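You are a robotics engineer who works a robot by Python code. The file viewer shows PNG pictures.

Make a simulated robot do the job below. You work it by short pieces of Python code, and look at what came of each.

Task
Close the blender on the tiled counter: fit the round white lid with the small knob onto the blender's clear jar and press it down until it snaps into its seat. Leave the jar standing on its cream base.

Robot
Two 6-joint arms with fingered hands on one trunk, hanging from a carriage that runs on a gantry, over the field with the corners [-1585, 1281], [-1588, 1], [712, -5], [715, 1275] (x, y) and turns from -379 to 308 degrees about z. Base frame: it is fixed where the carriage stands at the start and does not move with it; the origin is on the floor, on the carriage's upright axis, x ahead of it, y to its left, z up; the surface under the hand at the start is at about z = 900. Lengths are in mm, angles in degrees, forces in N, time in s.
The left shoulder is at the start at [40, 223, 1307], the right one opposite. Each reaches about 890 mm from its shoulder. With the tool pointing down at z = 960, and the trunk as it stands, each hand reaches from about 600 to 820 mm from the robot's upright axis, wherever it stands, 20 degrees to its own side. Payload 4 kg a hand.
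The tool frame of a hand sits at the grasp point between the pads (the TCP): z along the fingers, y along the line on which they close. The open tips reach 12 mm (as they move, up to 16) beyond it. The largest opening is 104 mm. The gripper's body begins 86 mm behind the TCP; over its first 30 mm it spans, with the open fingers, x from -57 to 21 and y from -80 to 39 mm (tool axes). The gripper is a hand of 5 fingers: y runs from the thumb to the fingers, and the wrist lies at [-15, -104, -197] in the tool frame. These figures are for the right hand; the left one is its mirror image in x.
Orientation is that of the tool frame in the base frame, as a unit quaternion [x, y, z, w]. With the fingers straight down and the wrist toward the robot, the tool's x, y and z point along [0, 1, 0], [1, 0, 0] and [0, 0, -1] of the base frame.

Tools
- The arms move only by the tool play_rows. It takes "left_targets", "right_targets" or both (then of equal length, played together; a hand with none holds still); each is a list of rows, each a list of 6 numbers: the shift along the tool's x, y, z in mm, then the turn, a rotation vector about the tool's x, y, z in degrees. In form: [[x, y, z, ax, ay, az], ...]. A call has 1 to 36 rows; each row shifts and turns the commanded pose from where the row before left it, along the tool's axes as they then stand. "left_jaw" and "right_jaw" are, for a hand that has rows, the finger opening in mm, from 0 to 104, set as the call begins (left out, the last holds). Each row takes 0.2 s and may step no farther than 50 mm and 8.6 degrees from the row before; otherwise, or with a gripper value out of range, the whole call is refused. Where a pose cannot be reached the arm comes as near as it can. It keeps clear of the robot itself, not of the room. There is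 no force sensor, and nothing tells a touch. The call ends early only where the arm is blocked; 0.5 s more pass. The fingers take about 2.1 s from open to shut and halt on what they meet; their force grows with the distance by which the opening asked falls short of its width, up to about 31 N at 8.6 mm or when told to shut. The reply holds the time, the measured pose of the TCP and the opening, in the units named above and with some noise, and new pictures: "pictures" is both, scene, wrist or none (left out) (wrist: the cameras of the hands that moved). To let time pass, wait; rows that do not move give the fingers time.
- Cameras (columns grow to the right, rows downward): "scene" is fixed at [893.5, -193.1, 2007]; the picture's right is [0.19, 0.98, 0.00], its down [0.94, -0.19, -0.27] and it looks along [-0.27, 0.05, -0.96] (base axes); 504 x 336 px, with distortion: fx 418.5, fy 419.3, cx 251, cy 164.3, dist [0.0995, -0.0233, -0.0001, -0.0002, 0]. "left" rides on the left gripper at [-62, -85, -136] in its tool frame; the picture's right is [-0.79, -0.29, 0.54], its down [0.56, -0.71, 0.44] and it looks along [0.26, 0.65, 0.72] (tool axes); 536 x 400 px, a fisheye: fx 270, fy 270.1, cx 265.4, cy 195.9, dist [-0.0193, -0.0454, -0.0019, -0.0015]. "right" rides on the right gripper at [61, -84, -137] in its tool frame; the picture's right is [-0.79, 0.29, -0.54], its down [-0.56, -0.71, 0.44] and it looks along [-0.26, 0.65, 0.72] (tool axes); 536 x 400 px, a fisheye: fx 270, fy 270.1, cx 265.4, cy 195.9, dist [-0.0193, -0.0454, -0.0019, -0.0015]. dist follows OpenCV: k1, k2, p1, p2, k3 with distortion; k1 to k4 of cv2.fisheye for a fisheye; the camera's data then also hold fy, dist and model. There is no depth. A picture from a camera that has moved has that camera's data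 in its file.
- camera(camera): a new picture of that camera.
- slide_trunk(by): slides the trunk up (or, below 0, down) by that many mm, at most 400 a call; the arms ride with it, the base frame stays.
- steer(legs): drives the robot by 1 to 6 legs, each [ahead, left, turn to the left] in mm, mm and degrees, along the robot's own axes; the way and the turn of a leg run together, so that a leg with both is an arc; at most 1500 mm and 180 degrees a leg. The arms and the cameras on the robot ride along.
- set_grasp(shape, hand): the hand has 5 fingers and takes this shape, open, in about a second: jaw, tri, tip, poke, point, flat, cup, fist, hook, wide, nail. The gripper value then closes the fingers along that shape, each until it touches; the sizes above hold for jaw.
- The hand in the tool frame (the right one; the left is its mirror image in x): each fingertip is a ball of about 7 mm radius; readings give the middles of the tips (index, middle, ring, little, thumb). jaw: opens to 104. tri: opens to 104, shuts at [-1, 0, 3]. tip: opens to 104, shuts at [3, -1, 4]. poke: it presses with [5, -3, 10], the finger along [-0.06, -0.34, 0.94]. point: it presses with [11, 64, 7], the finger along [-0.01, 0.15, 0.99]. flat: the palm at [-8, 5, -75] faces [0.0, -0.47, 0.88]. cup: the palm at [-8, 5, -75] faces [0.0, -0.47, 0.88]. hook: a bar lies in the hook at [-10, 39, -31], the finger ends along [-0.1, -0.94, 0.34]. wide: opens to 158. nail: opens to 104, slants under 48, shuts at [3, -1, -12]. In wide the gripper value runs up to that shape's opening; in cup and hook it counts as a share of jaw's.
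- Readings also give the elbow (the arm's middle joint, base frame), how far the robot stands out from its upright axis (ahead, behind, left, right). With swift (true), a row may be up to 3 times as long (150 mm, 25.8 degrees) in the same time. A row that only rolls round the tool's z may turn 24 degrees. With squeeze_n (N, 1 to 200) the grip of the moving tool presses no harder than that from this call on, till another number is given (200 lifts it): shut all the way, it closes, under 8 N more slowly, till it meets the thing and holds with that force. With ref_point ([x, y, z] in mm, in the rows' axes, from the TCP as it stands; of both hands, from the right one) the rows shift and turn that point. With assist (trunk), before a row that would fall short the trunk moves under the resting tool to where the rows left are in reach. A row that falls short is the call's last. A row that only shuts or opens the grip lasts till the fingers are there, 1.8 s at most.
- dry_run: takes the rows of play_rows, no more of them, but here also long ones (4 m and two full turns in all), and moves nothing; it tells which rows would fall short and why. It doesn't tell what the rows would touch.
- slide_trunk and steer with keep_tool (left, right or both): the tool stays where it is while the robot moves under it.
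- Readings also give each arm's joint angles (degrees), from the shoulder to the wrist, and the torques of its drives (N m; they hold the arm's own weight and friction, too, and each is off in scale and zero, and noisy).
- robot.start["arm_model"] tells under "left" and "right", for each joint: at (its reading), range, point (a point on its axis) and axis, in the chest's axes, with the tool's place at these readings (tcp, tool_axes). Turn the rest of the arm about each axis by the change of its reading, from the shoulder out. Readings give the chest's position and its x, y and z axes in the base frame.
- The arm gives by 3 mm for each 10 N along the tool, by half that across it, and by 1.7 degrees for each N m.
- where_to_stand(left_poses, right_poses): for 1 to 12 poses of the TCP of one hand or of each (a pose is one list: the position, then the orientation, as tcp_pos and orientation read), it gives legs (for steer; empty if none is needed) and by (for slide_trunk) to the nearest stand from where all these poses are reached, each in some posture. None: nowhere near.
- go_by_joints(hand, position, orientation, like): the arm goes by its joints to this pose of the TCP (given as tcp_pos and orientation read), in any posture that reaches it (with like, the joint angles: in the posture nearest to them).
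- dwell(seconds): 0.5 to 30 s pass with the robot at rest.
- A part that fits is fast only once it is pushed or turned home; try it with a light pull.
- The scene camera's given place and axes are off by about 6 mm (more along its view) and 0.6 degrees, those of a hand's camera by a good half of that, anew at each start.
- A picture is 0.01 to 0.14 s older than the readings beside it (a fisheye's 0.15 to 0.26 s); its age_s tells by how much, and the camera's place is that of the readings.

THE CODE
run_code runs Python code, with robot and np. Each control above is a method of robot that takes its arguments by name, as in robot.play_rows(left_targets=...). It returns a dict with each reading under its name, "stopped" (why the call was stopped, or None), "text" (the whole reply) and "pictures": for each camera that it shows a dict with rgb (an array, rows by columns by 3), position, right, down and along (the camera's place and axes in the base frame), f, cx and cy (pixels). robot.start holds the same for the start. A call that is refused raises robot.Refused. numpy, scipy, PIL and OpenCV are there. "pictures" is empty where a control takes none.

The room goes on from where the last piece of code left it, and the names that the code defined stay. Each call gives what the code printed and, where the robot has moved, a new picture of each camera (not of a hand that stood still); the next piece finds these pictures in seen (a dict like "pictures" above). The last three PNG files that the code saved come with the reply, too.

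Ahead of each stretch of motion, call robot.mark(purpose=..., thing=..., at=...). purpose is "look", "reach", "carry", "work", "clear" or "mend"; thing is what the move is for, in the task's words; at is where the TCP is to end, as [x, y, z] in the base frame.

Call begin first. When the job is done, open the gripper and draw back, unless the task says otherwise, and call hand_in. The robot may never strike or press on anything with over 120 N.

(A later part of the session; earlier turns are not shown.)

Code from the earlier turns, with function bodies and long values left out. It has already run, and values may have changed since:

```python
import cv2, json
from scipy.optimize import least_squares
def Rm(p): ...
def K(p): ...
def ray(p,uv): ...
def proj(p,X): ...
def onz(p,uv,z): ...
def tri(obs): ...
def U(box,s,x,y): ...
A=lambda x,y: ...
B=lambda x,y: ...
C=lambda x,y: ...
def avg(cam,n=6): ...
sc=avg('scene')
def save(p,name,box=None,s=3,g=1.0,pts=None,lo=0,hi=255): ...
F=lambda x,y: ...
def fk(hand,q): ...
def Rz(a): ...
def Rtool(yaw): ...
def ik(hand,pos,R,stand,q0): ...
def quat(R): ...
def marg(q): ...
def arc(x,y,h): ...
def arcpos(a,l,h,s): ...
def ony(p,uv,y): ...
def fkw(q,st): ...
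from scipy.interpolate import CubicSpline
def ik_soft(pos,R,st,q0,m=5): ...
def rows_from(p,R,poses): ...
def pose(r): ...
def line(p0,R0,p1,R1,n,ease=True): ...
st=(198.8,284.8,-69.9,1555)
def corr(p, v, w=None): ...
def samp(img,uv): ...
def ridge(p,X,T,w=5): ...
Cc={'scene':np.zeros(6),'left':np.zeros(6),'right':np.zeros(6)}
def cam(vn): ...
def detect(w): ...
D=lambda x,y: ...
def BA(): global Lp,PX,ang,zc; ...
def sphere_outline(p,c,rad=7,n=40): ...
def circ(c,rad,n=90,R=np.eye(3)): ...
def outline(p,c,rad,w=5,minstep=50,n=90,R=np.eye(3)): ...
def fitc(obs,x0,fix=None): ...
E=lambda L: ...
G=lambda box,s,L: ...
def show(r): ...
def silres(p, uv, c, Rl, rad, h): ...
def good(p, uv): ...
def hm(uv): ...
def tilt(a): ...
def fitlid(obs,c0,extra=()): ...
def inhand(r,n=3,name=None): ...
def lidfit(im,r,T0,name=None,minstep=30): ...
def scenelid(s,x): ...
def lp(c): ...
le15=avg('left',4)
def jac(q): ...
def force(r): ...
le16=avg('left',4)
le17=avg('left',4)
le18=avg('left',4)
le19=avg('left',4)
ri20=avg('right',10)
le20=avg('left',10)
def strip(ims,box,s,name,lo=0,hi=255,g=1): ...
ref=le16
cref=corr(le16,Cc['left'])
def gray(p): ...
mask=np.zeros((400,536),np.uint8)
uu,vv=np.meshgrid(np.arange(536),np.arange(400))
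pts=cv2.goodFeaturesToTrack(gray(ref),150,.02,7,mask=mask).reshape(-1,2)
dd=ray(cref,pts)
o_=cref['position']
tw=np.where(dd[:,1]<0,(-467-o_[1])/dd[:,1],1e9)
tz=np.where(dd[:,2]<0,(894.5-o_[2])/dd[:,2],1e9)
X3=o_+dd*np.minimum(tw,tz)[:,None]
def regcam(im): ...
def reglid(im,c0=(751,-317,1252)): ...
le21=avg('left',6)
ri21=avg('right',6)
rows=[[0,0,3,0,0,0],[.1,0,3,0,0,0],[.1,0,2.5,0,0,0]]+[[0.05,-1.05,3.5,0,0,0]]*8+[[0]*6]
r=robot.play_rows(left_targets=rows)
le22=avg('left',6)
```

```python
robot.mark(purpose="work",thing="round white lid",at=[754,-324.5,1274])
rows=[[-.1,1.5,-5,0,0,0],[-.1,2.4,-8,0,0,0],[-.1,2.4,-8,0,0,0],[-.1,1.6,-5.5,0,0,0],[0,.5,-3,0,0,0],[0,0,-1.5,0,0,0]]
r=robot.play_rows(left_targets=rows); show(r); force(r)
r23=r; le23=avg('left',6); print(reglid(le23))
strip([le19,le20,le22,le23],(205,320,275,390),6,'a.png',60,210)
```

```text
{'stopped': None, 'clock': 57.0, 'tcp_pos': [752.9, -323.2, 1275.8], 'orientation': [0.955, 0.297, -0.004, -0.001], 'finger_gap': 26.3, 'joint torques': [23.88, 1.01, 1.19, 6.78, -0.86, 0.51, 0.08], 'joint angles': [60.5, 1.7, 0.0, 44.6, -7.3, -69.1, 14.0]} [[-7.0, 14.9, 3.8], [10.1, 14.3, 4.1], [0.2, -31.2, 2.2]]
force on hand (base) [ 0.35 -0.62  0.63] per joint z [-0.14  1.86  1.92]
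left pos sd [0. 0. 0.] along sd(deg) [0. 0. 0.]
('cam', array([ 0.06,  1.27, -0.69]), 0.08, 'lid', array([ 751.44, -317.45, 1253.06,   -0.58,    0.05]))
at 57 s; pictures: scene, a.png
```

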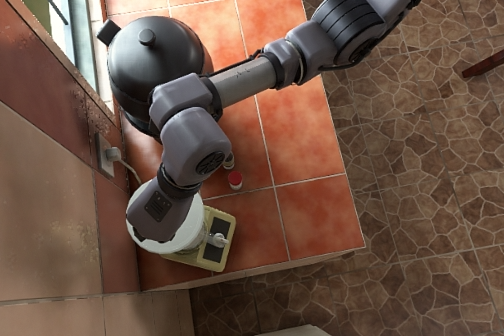

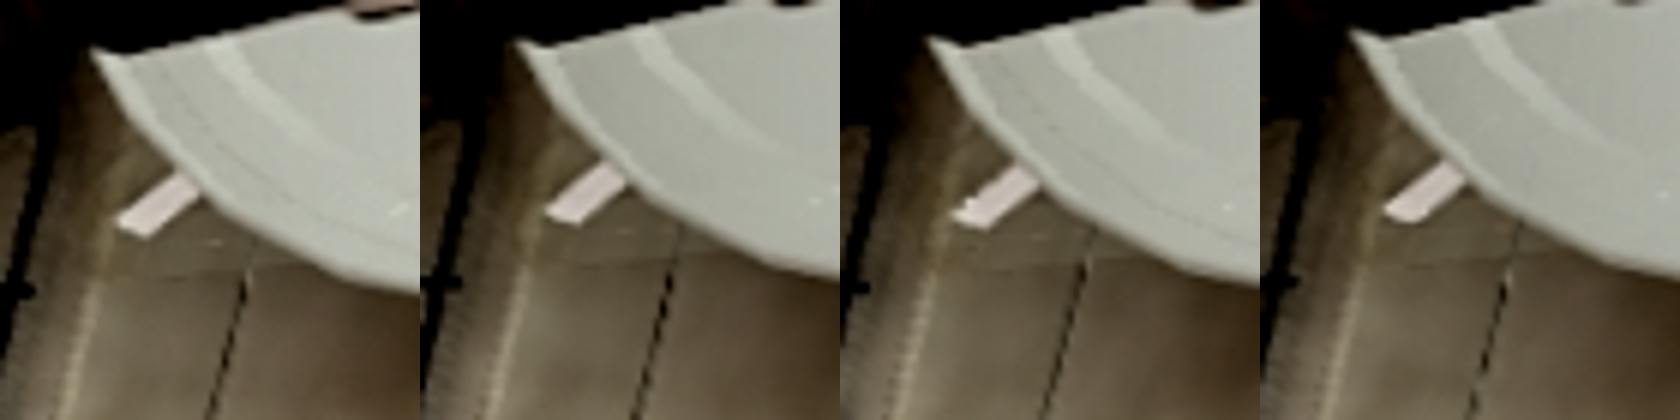

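```python
robot.mark(purpose="work",thing="round white lid",at=[753,-323.5,1276])
r=robot.play_rows(left_targets=[[0,0,-1,0,0,0],[0,0,-.7,0,0,0]]); show(r); force(r)
r24=r; le24=avg('left',6); print(reglid(le24))
```

```text
{'stopped': None, 'clock': 57.9, 'tcp_pos': [752.6, -322.8, 1276.3], 'orientation': [0.955, 0.297, -0.004, -0.001], 'finger_gap': 25.9, 'joint torques': [25.78, 1.04, 1.52, 8.81, -1.08, 0.86, 0.13], 'joint angles': [60.5, 1.7, 0.0, 44.8, -7.3, -69.2, 13.9]} [[-6.8, 15.8, 3.9], [10.1, 14.7, 3.4], [0.2, -31.2, 2.2]]
force on hand (base) [ 0.67 -0.83 -3.24] per joint z [-2.77 -3.1  -1.43]
left pos sd [0. 0. 0.] along sd(deg) [0. 0. 0.]
('cam', array([-0.09,  0.8 , -0.18]), 0.07, 'lid', array([ 751.4 , -317.82, 1253.3 ,   -0.57,    0.17]))
at 58 s; pictures: scene
```

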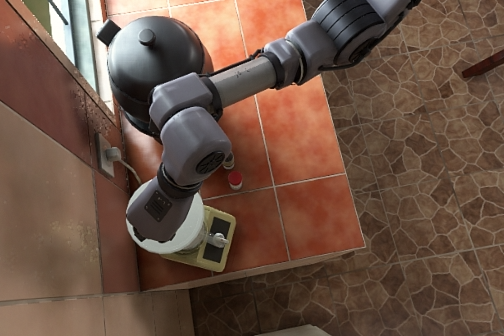

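```python
p,R=pose(r24); end=np.array([728,-195,1375.])
W=np.array([p,p+[0,0,28],p+[-3,18,62],[740,-255,1364],end])
d=np.r_[0,np.cumsum(np.linalg.norm(np.diff(W,axis=0),axis=1))]; cs=CubicSpline(d/d[-1],W,bc_type='natural')
poses=[(p+[0,0,-2],R),(p+[0,0,-2],R),(p+[0,0,-1],R)]; N=9; q=np.array(r24['left_joint angles'])
for i in range(1,N+1):
    s=i/N; s=.3*s+.7*(3*s*s-2*s**3); poses.append((cs(s),R))
    q,err,el,wr=ik('left',cs(s),R,st,q); print(np.round(cs(s)),np.round(q),round(err,1))
rows=rows_from(p,R,poses); d=robot.dry_run(left_targets=rows); print(d['text'])
assert 'every row is in reach' in d['text']
robot.mark(purpose="clear",thing="round white lid",at=[float(v) for v in end])
r=robot.play_rows(left_targets=rows,left_jaw=70); show(r)
le25=avg('left',6); sc25=avg('scene',6); ri25=avg('right',8)
s25=corr(sc25,Cc['scene']); c25=corr(le25,Cc['left'])
os25=outline(s25,[751,-317.5,1253],69,w=3,n=120,minstep=50)
print('scene',scenelid(s25,np.array([751,-317.5,1253,0,0])))
strip([sc,sc25],(110,120,260,290),5,'a.png')
strip([ri20,ri21,ri25],(60,25,130,125),8,'b.png',15,190)
save(le25,'c.png',None,3,.85,pts=[proj(c25,circ([751,-317.5,1253],68.6))])
```

```text
[ 753. -324. 1287.] [ 61.   2.   0.  45.  -7. -71.  14.] 0.0
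[ 753. -323. 1305.] [ 62.   2.   0.  47.  -7. -73.  13.] 0.0
[ 751. -314. 1327.] [ 62.   2.   0.  52.  -7. -78.  13.] 0.0
[ 748. -295. 1346.] [ 60.   2.   0.  60.  -6. -84.  12.] 0.0
[ 743. -271. 1359.] [ 57.   3.   0.  69.  -5. -90.  11.] 0.0
[ 738. -245. 1366.] [ 54.   4.   0.  78.  -5. -95.  10.] 0.0
[ 734. -223. 1371.] [  51.    5.    0.   85.   -4. -100.   10.] 0.0
[ 730. -205. 1374.] [  49.    5.    0.   90.   -3. -103.   10.] 0.0
[ 728. -195. 1375.] [  48.    6.    0.   92.   -3. -104.   10.] 0.0
every row is in reach
left fingertips at the last pose, as now bent (base frame): [[733.0, -213.0, 1372.0], [746.0, -202.0, 1372.0], [750.0, -177.0, 1441.0], [761.0, -165.0, 1446.0], [712.0, -170.0, 1373.0]]
{'stopped': None, 'clock': 60.7, 'tcp_pos': [729.8, -196.7, 1376.3], 'orientation': [0.955, 0.297, -0.003, 0.0], 'finger_gap': 71.0, 'joint torques': [19.74, 2.78, 1.19, 4.7, -0.47, 0.58, 0.1], 'joint angles': [47.8, 6.1, 0.0, 92.4, -2.5, -103.9, 10.2]} [[-8.9, 41.2, 3.5], [9.8, 41.1, 4.1], [0.2, -42.8, 3.2]]
left pos sd [0. 0. 0.] along sd(deg) [0. 0. 0.]
scene pos sd [0. 0. 0.] along sd(deg) [0. 0. 0.]
right pos sd [0. 0. 0.] along sd(deg) [0. 0. 0.]
scene (array([ 750.62, -317.63]), 114, np.float64(0.19118535545013127))
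at 61 s; pictures: scene, left, a.png, b.png, c.png
```

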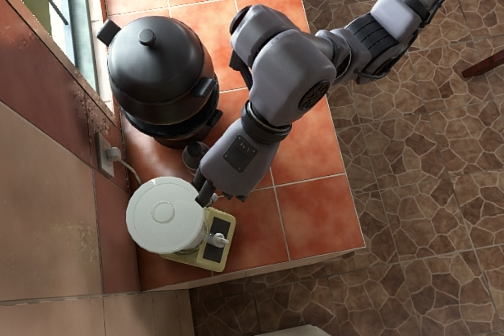

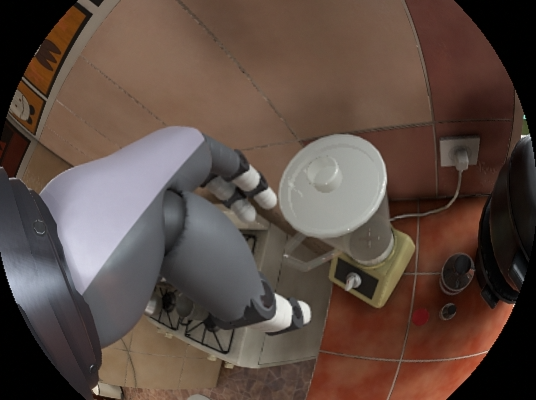

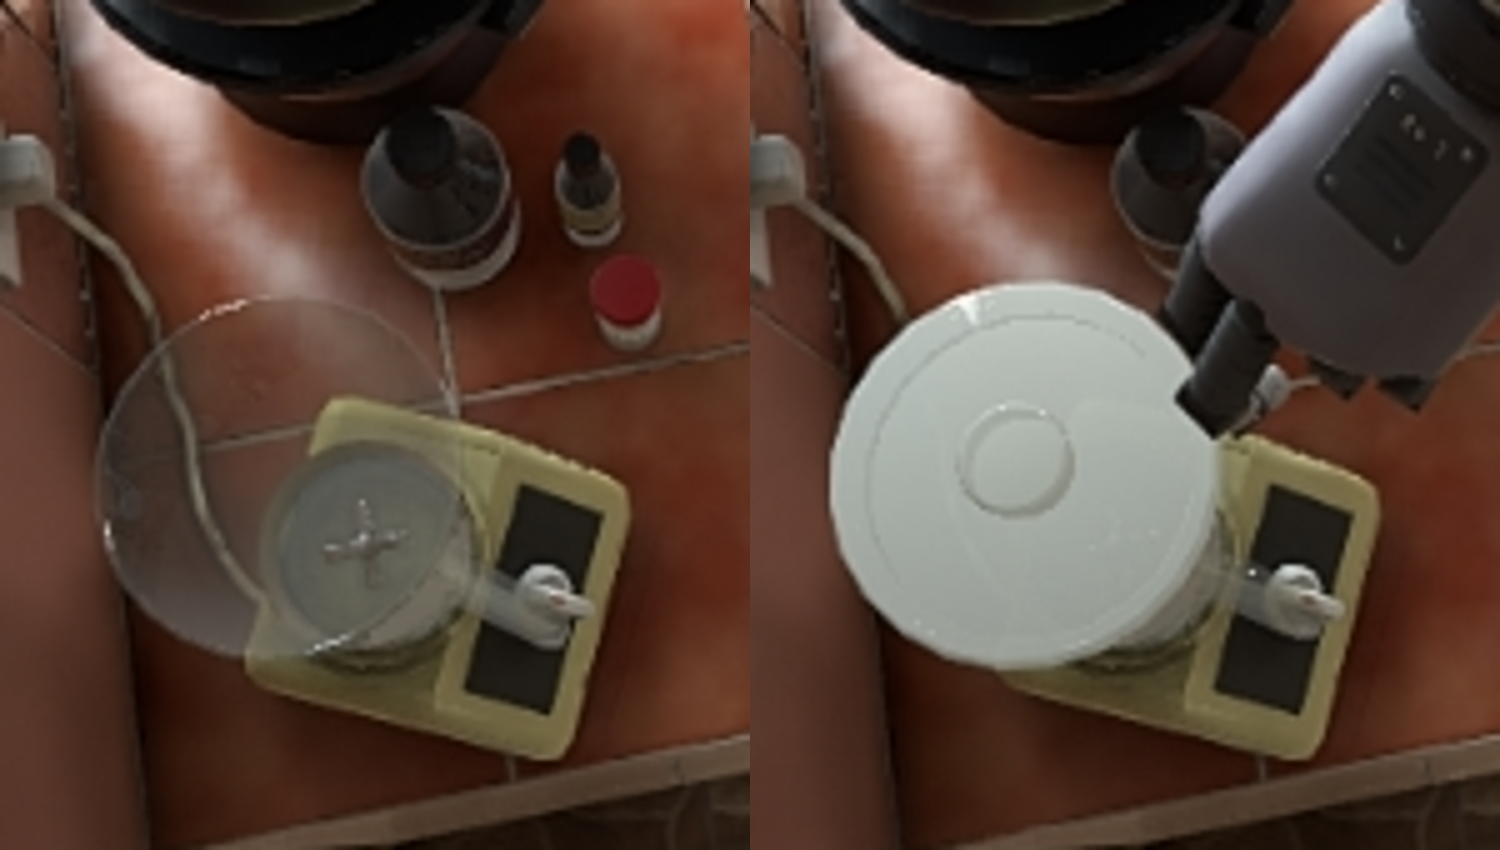

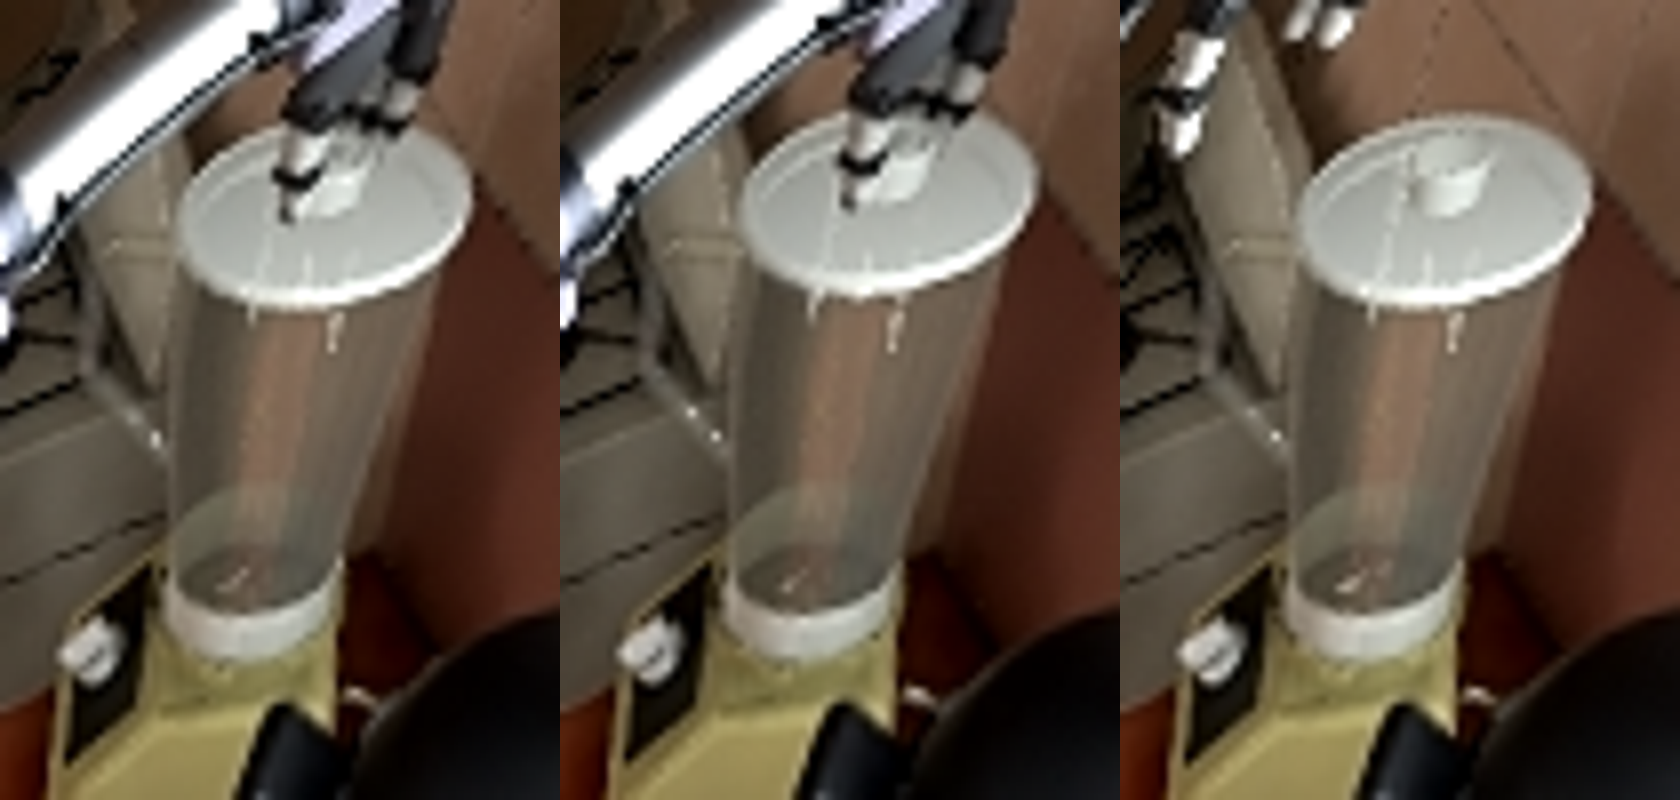

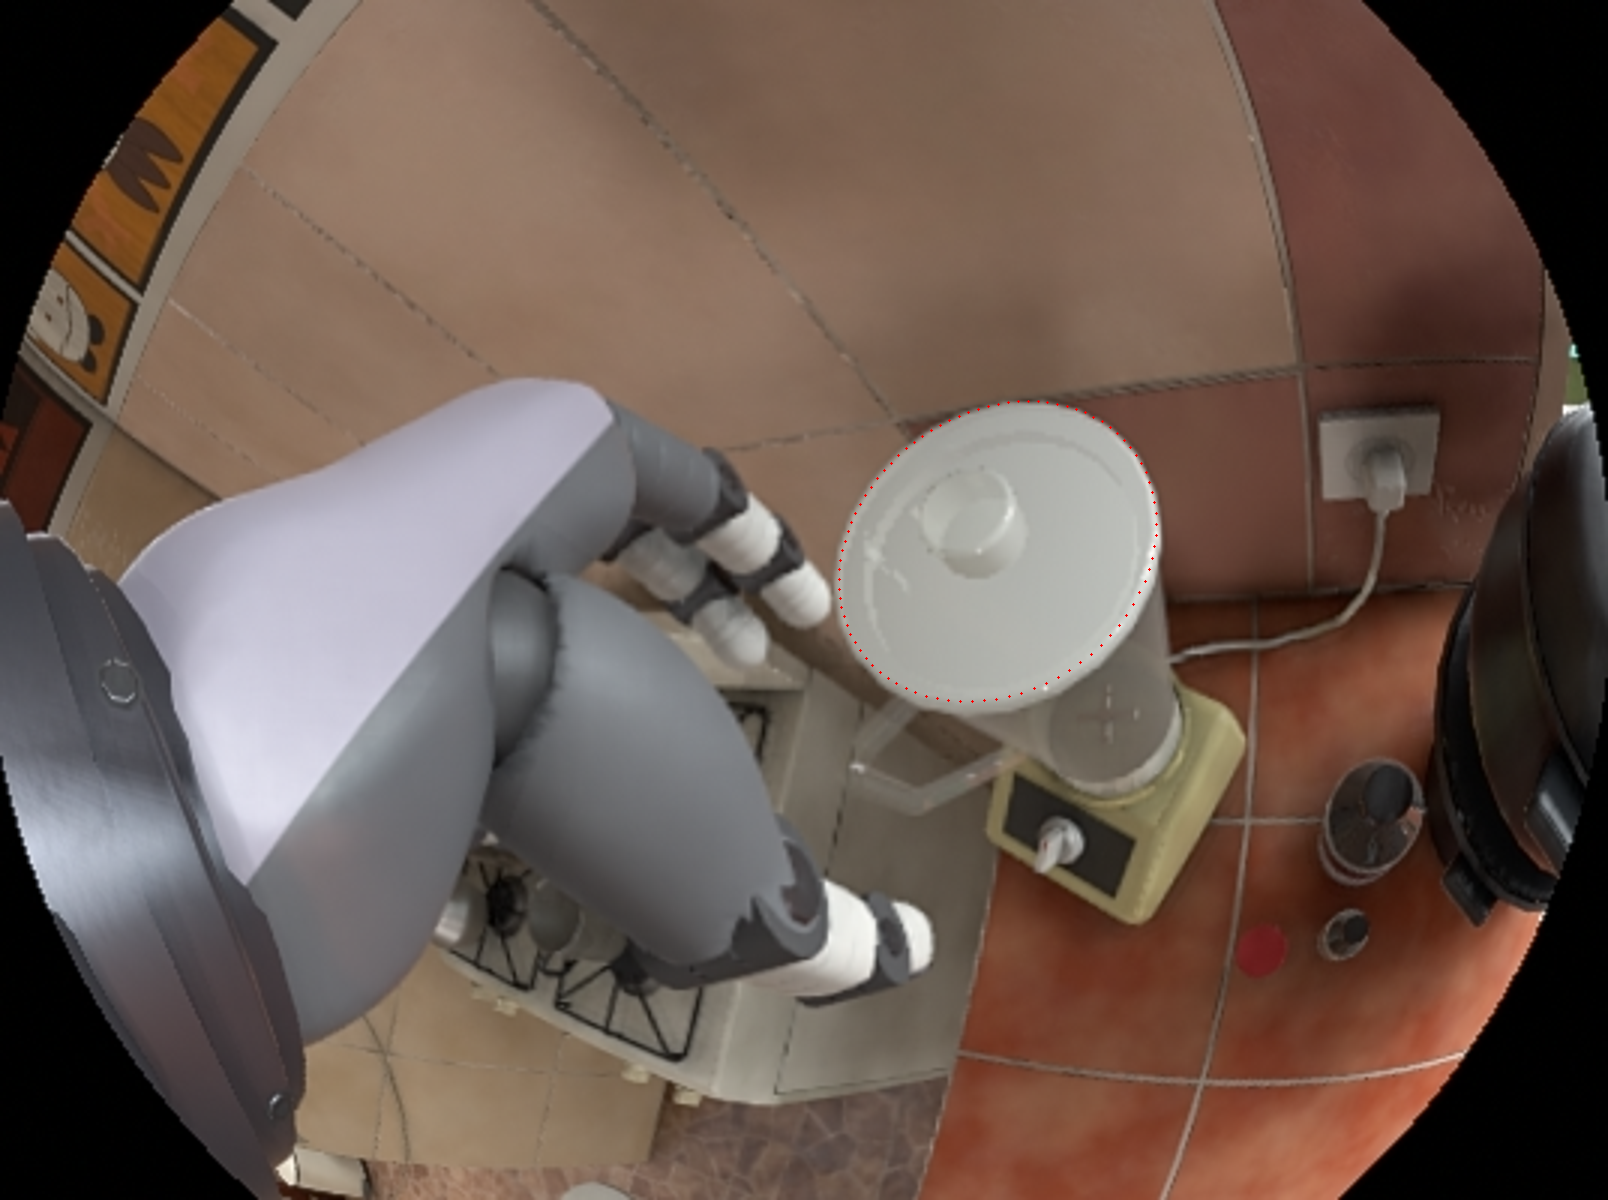

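Request:
hand_in()

```text
Handed in.
```

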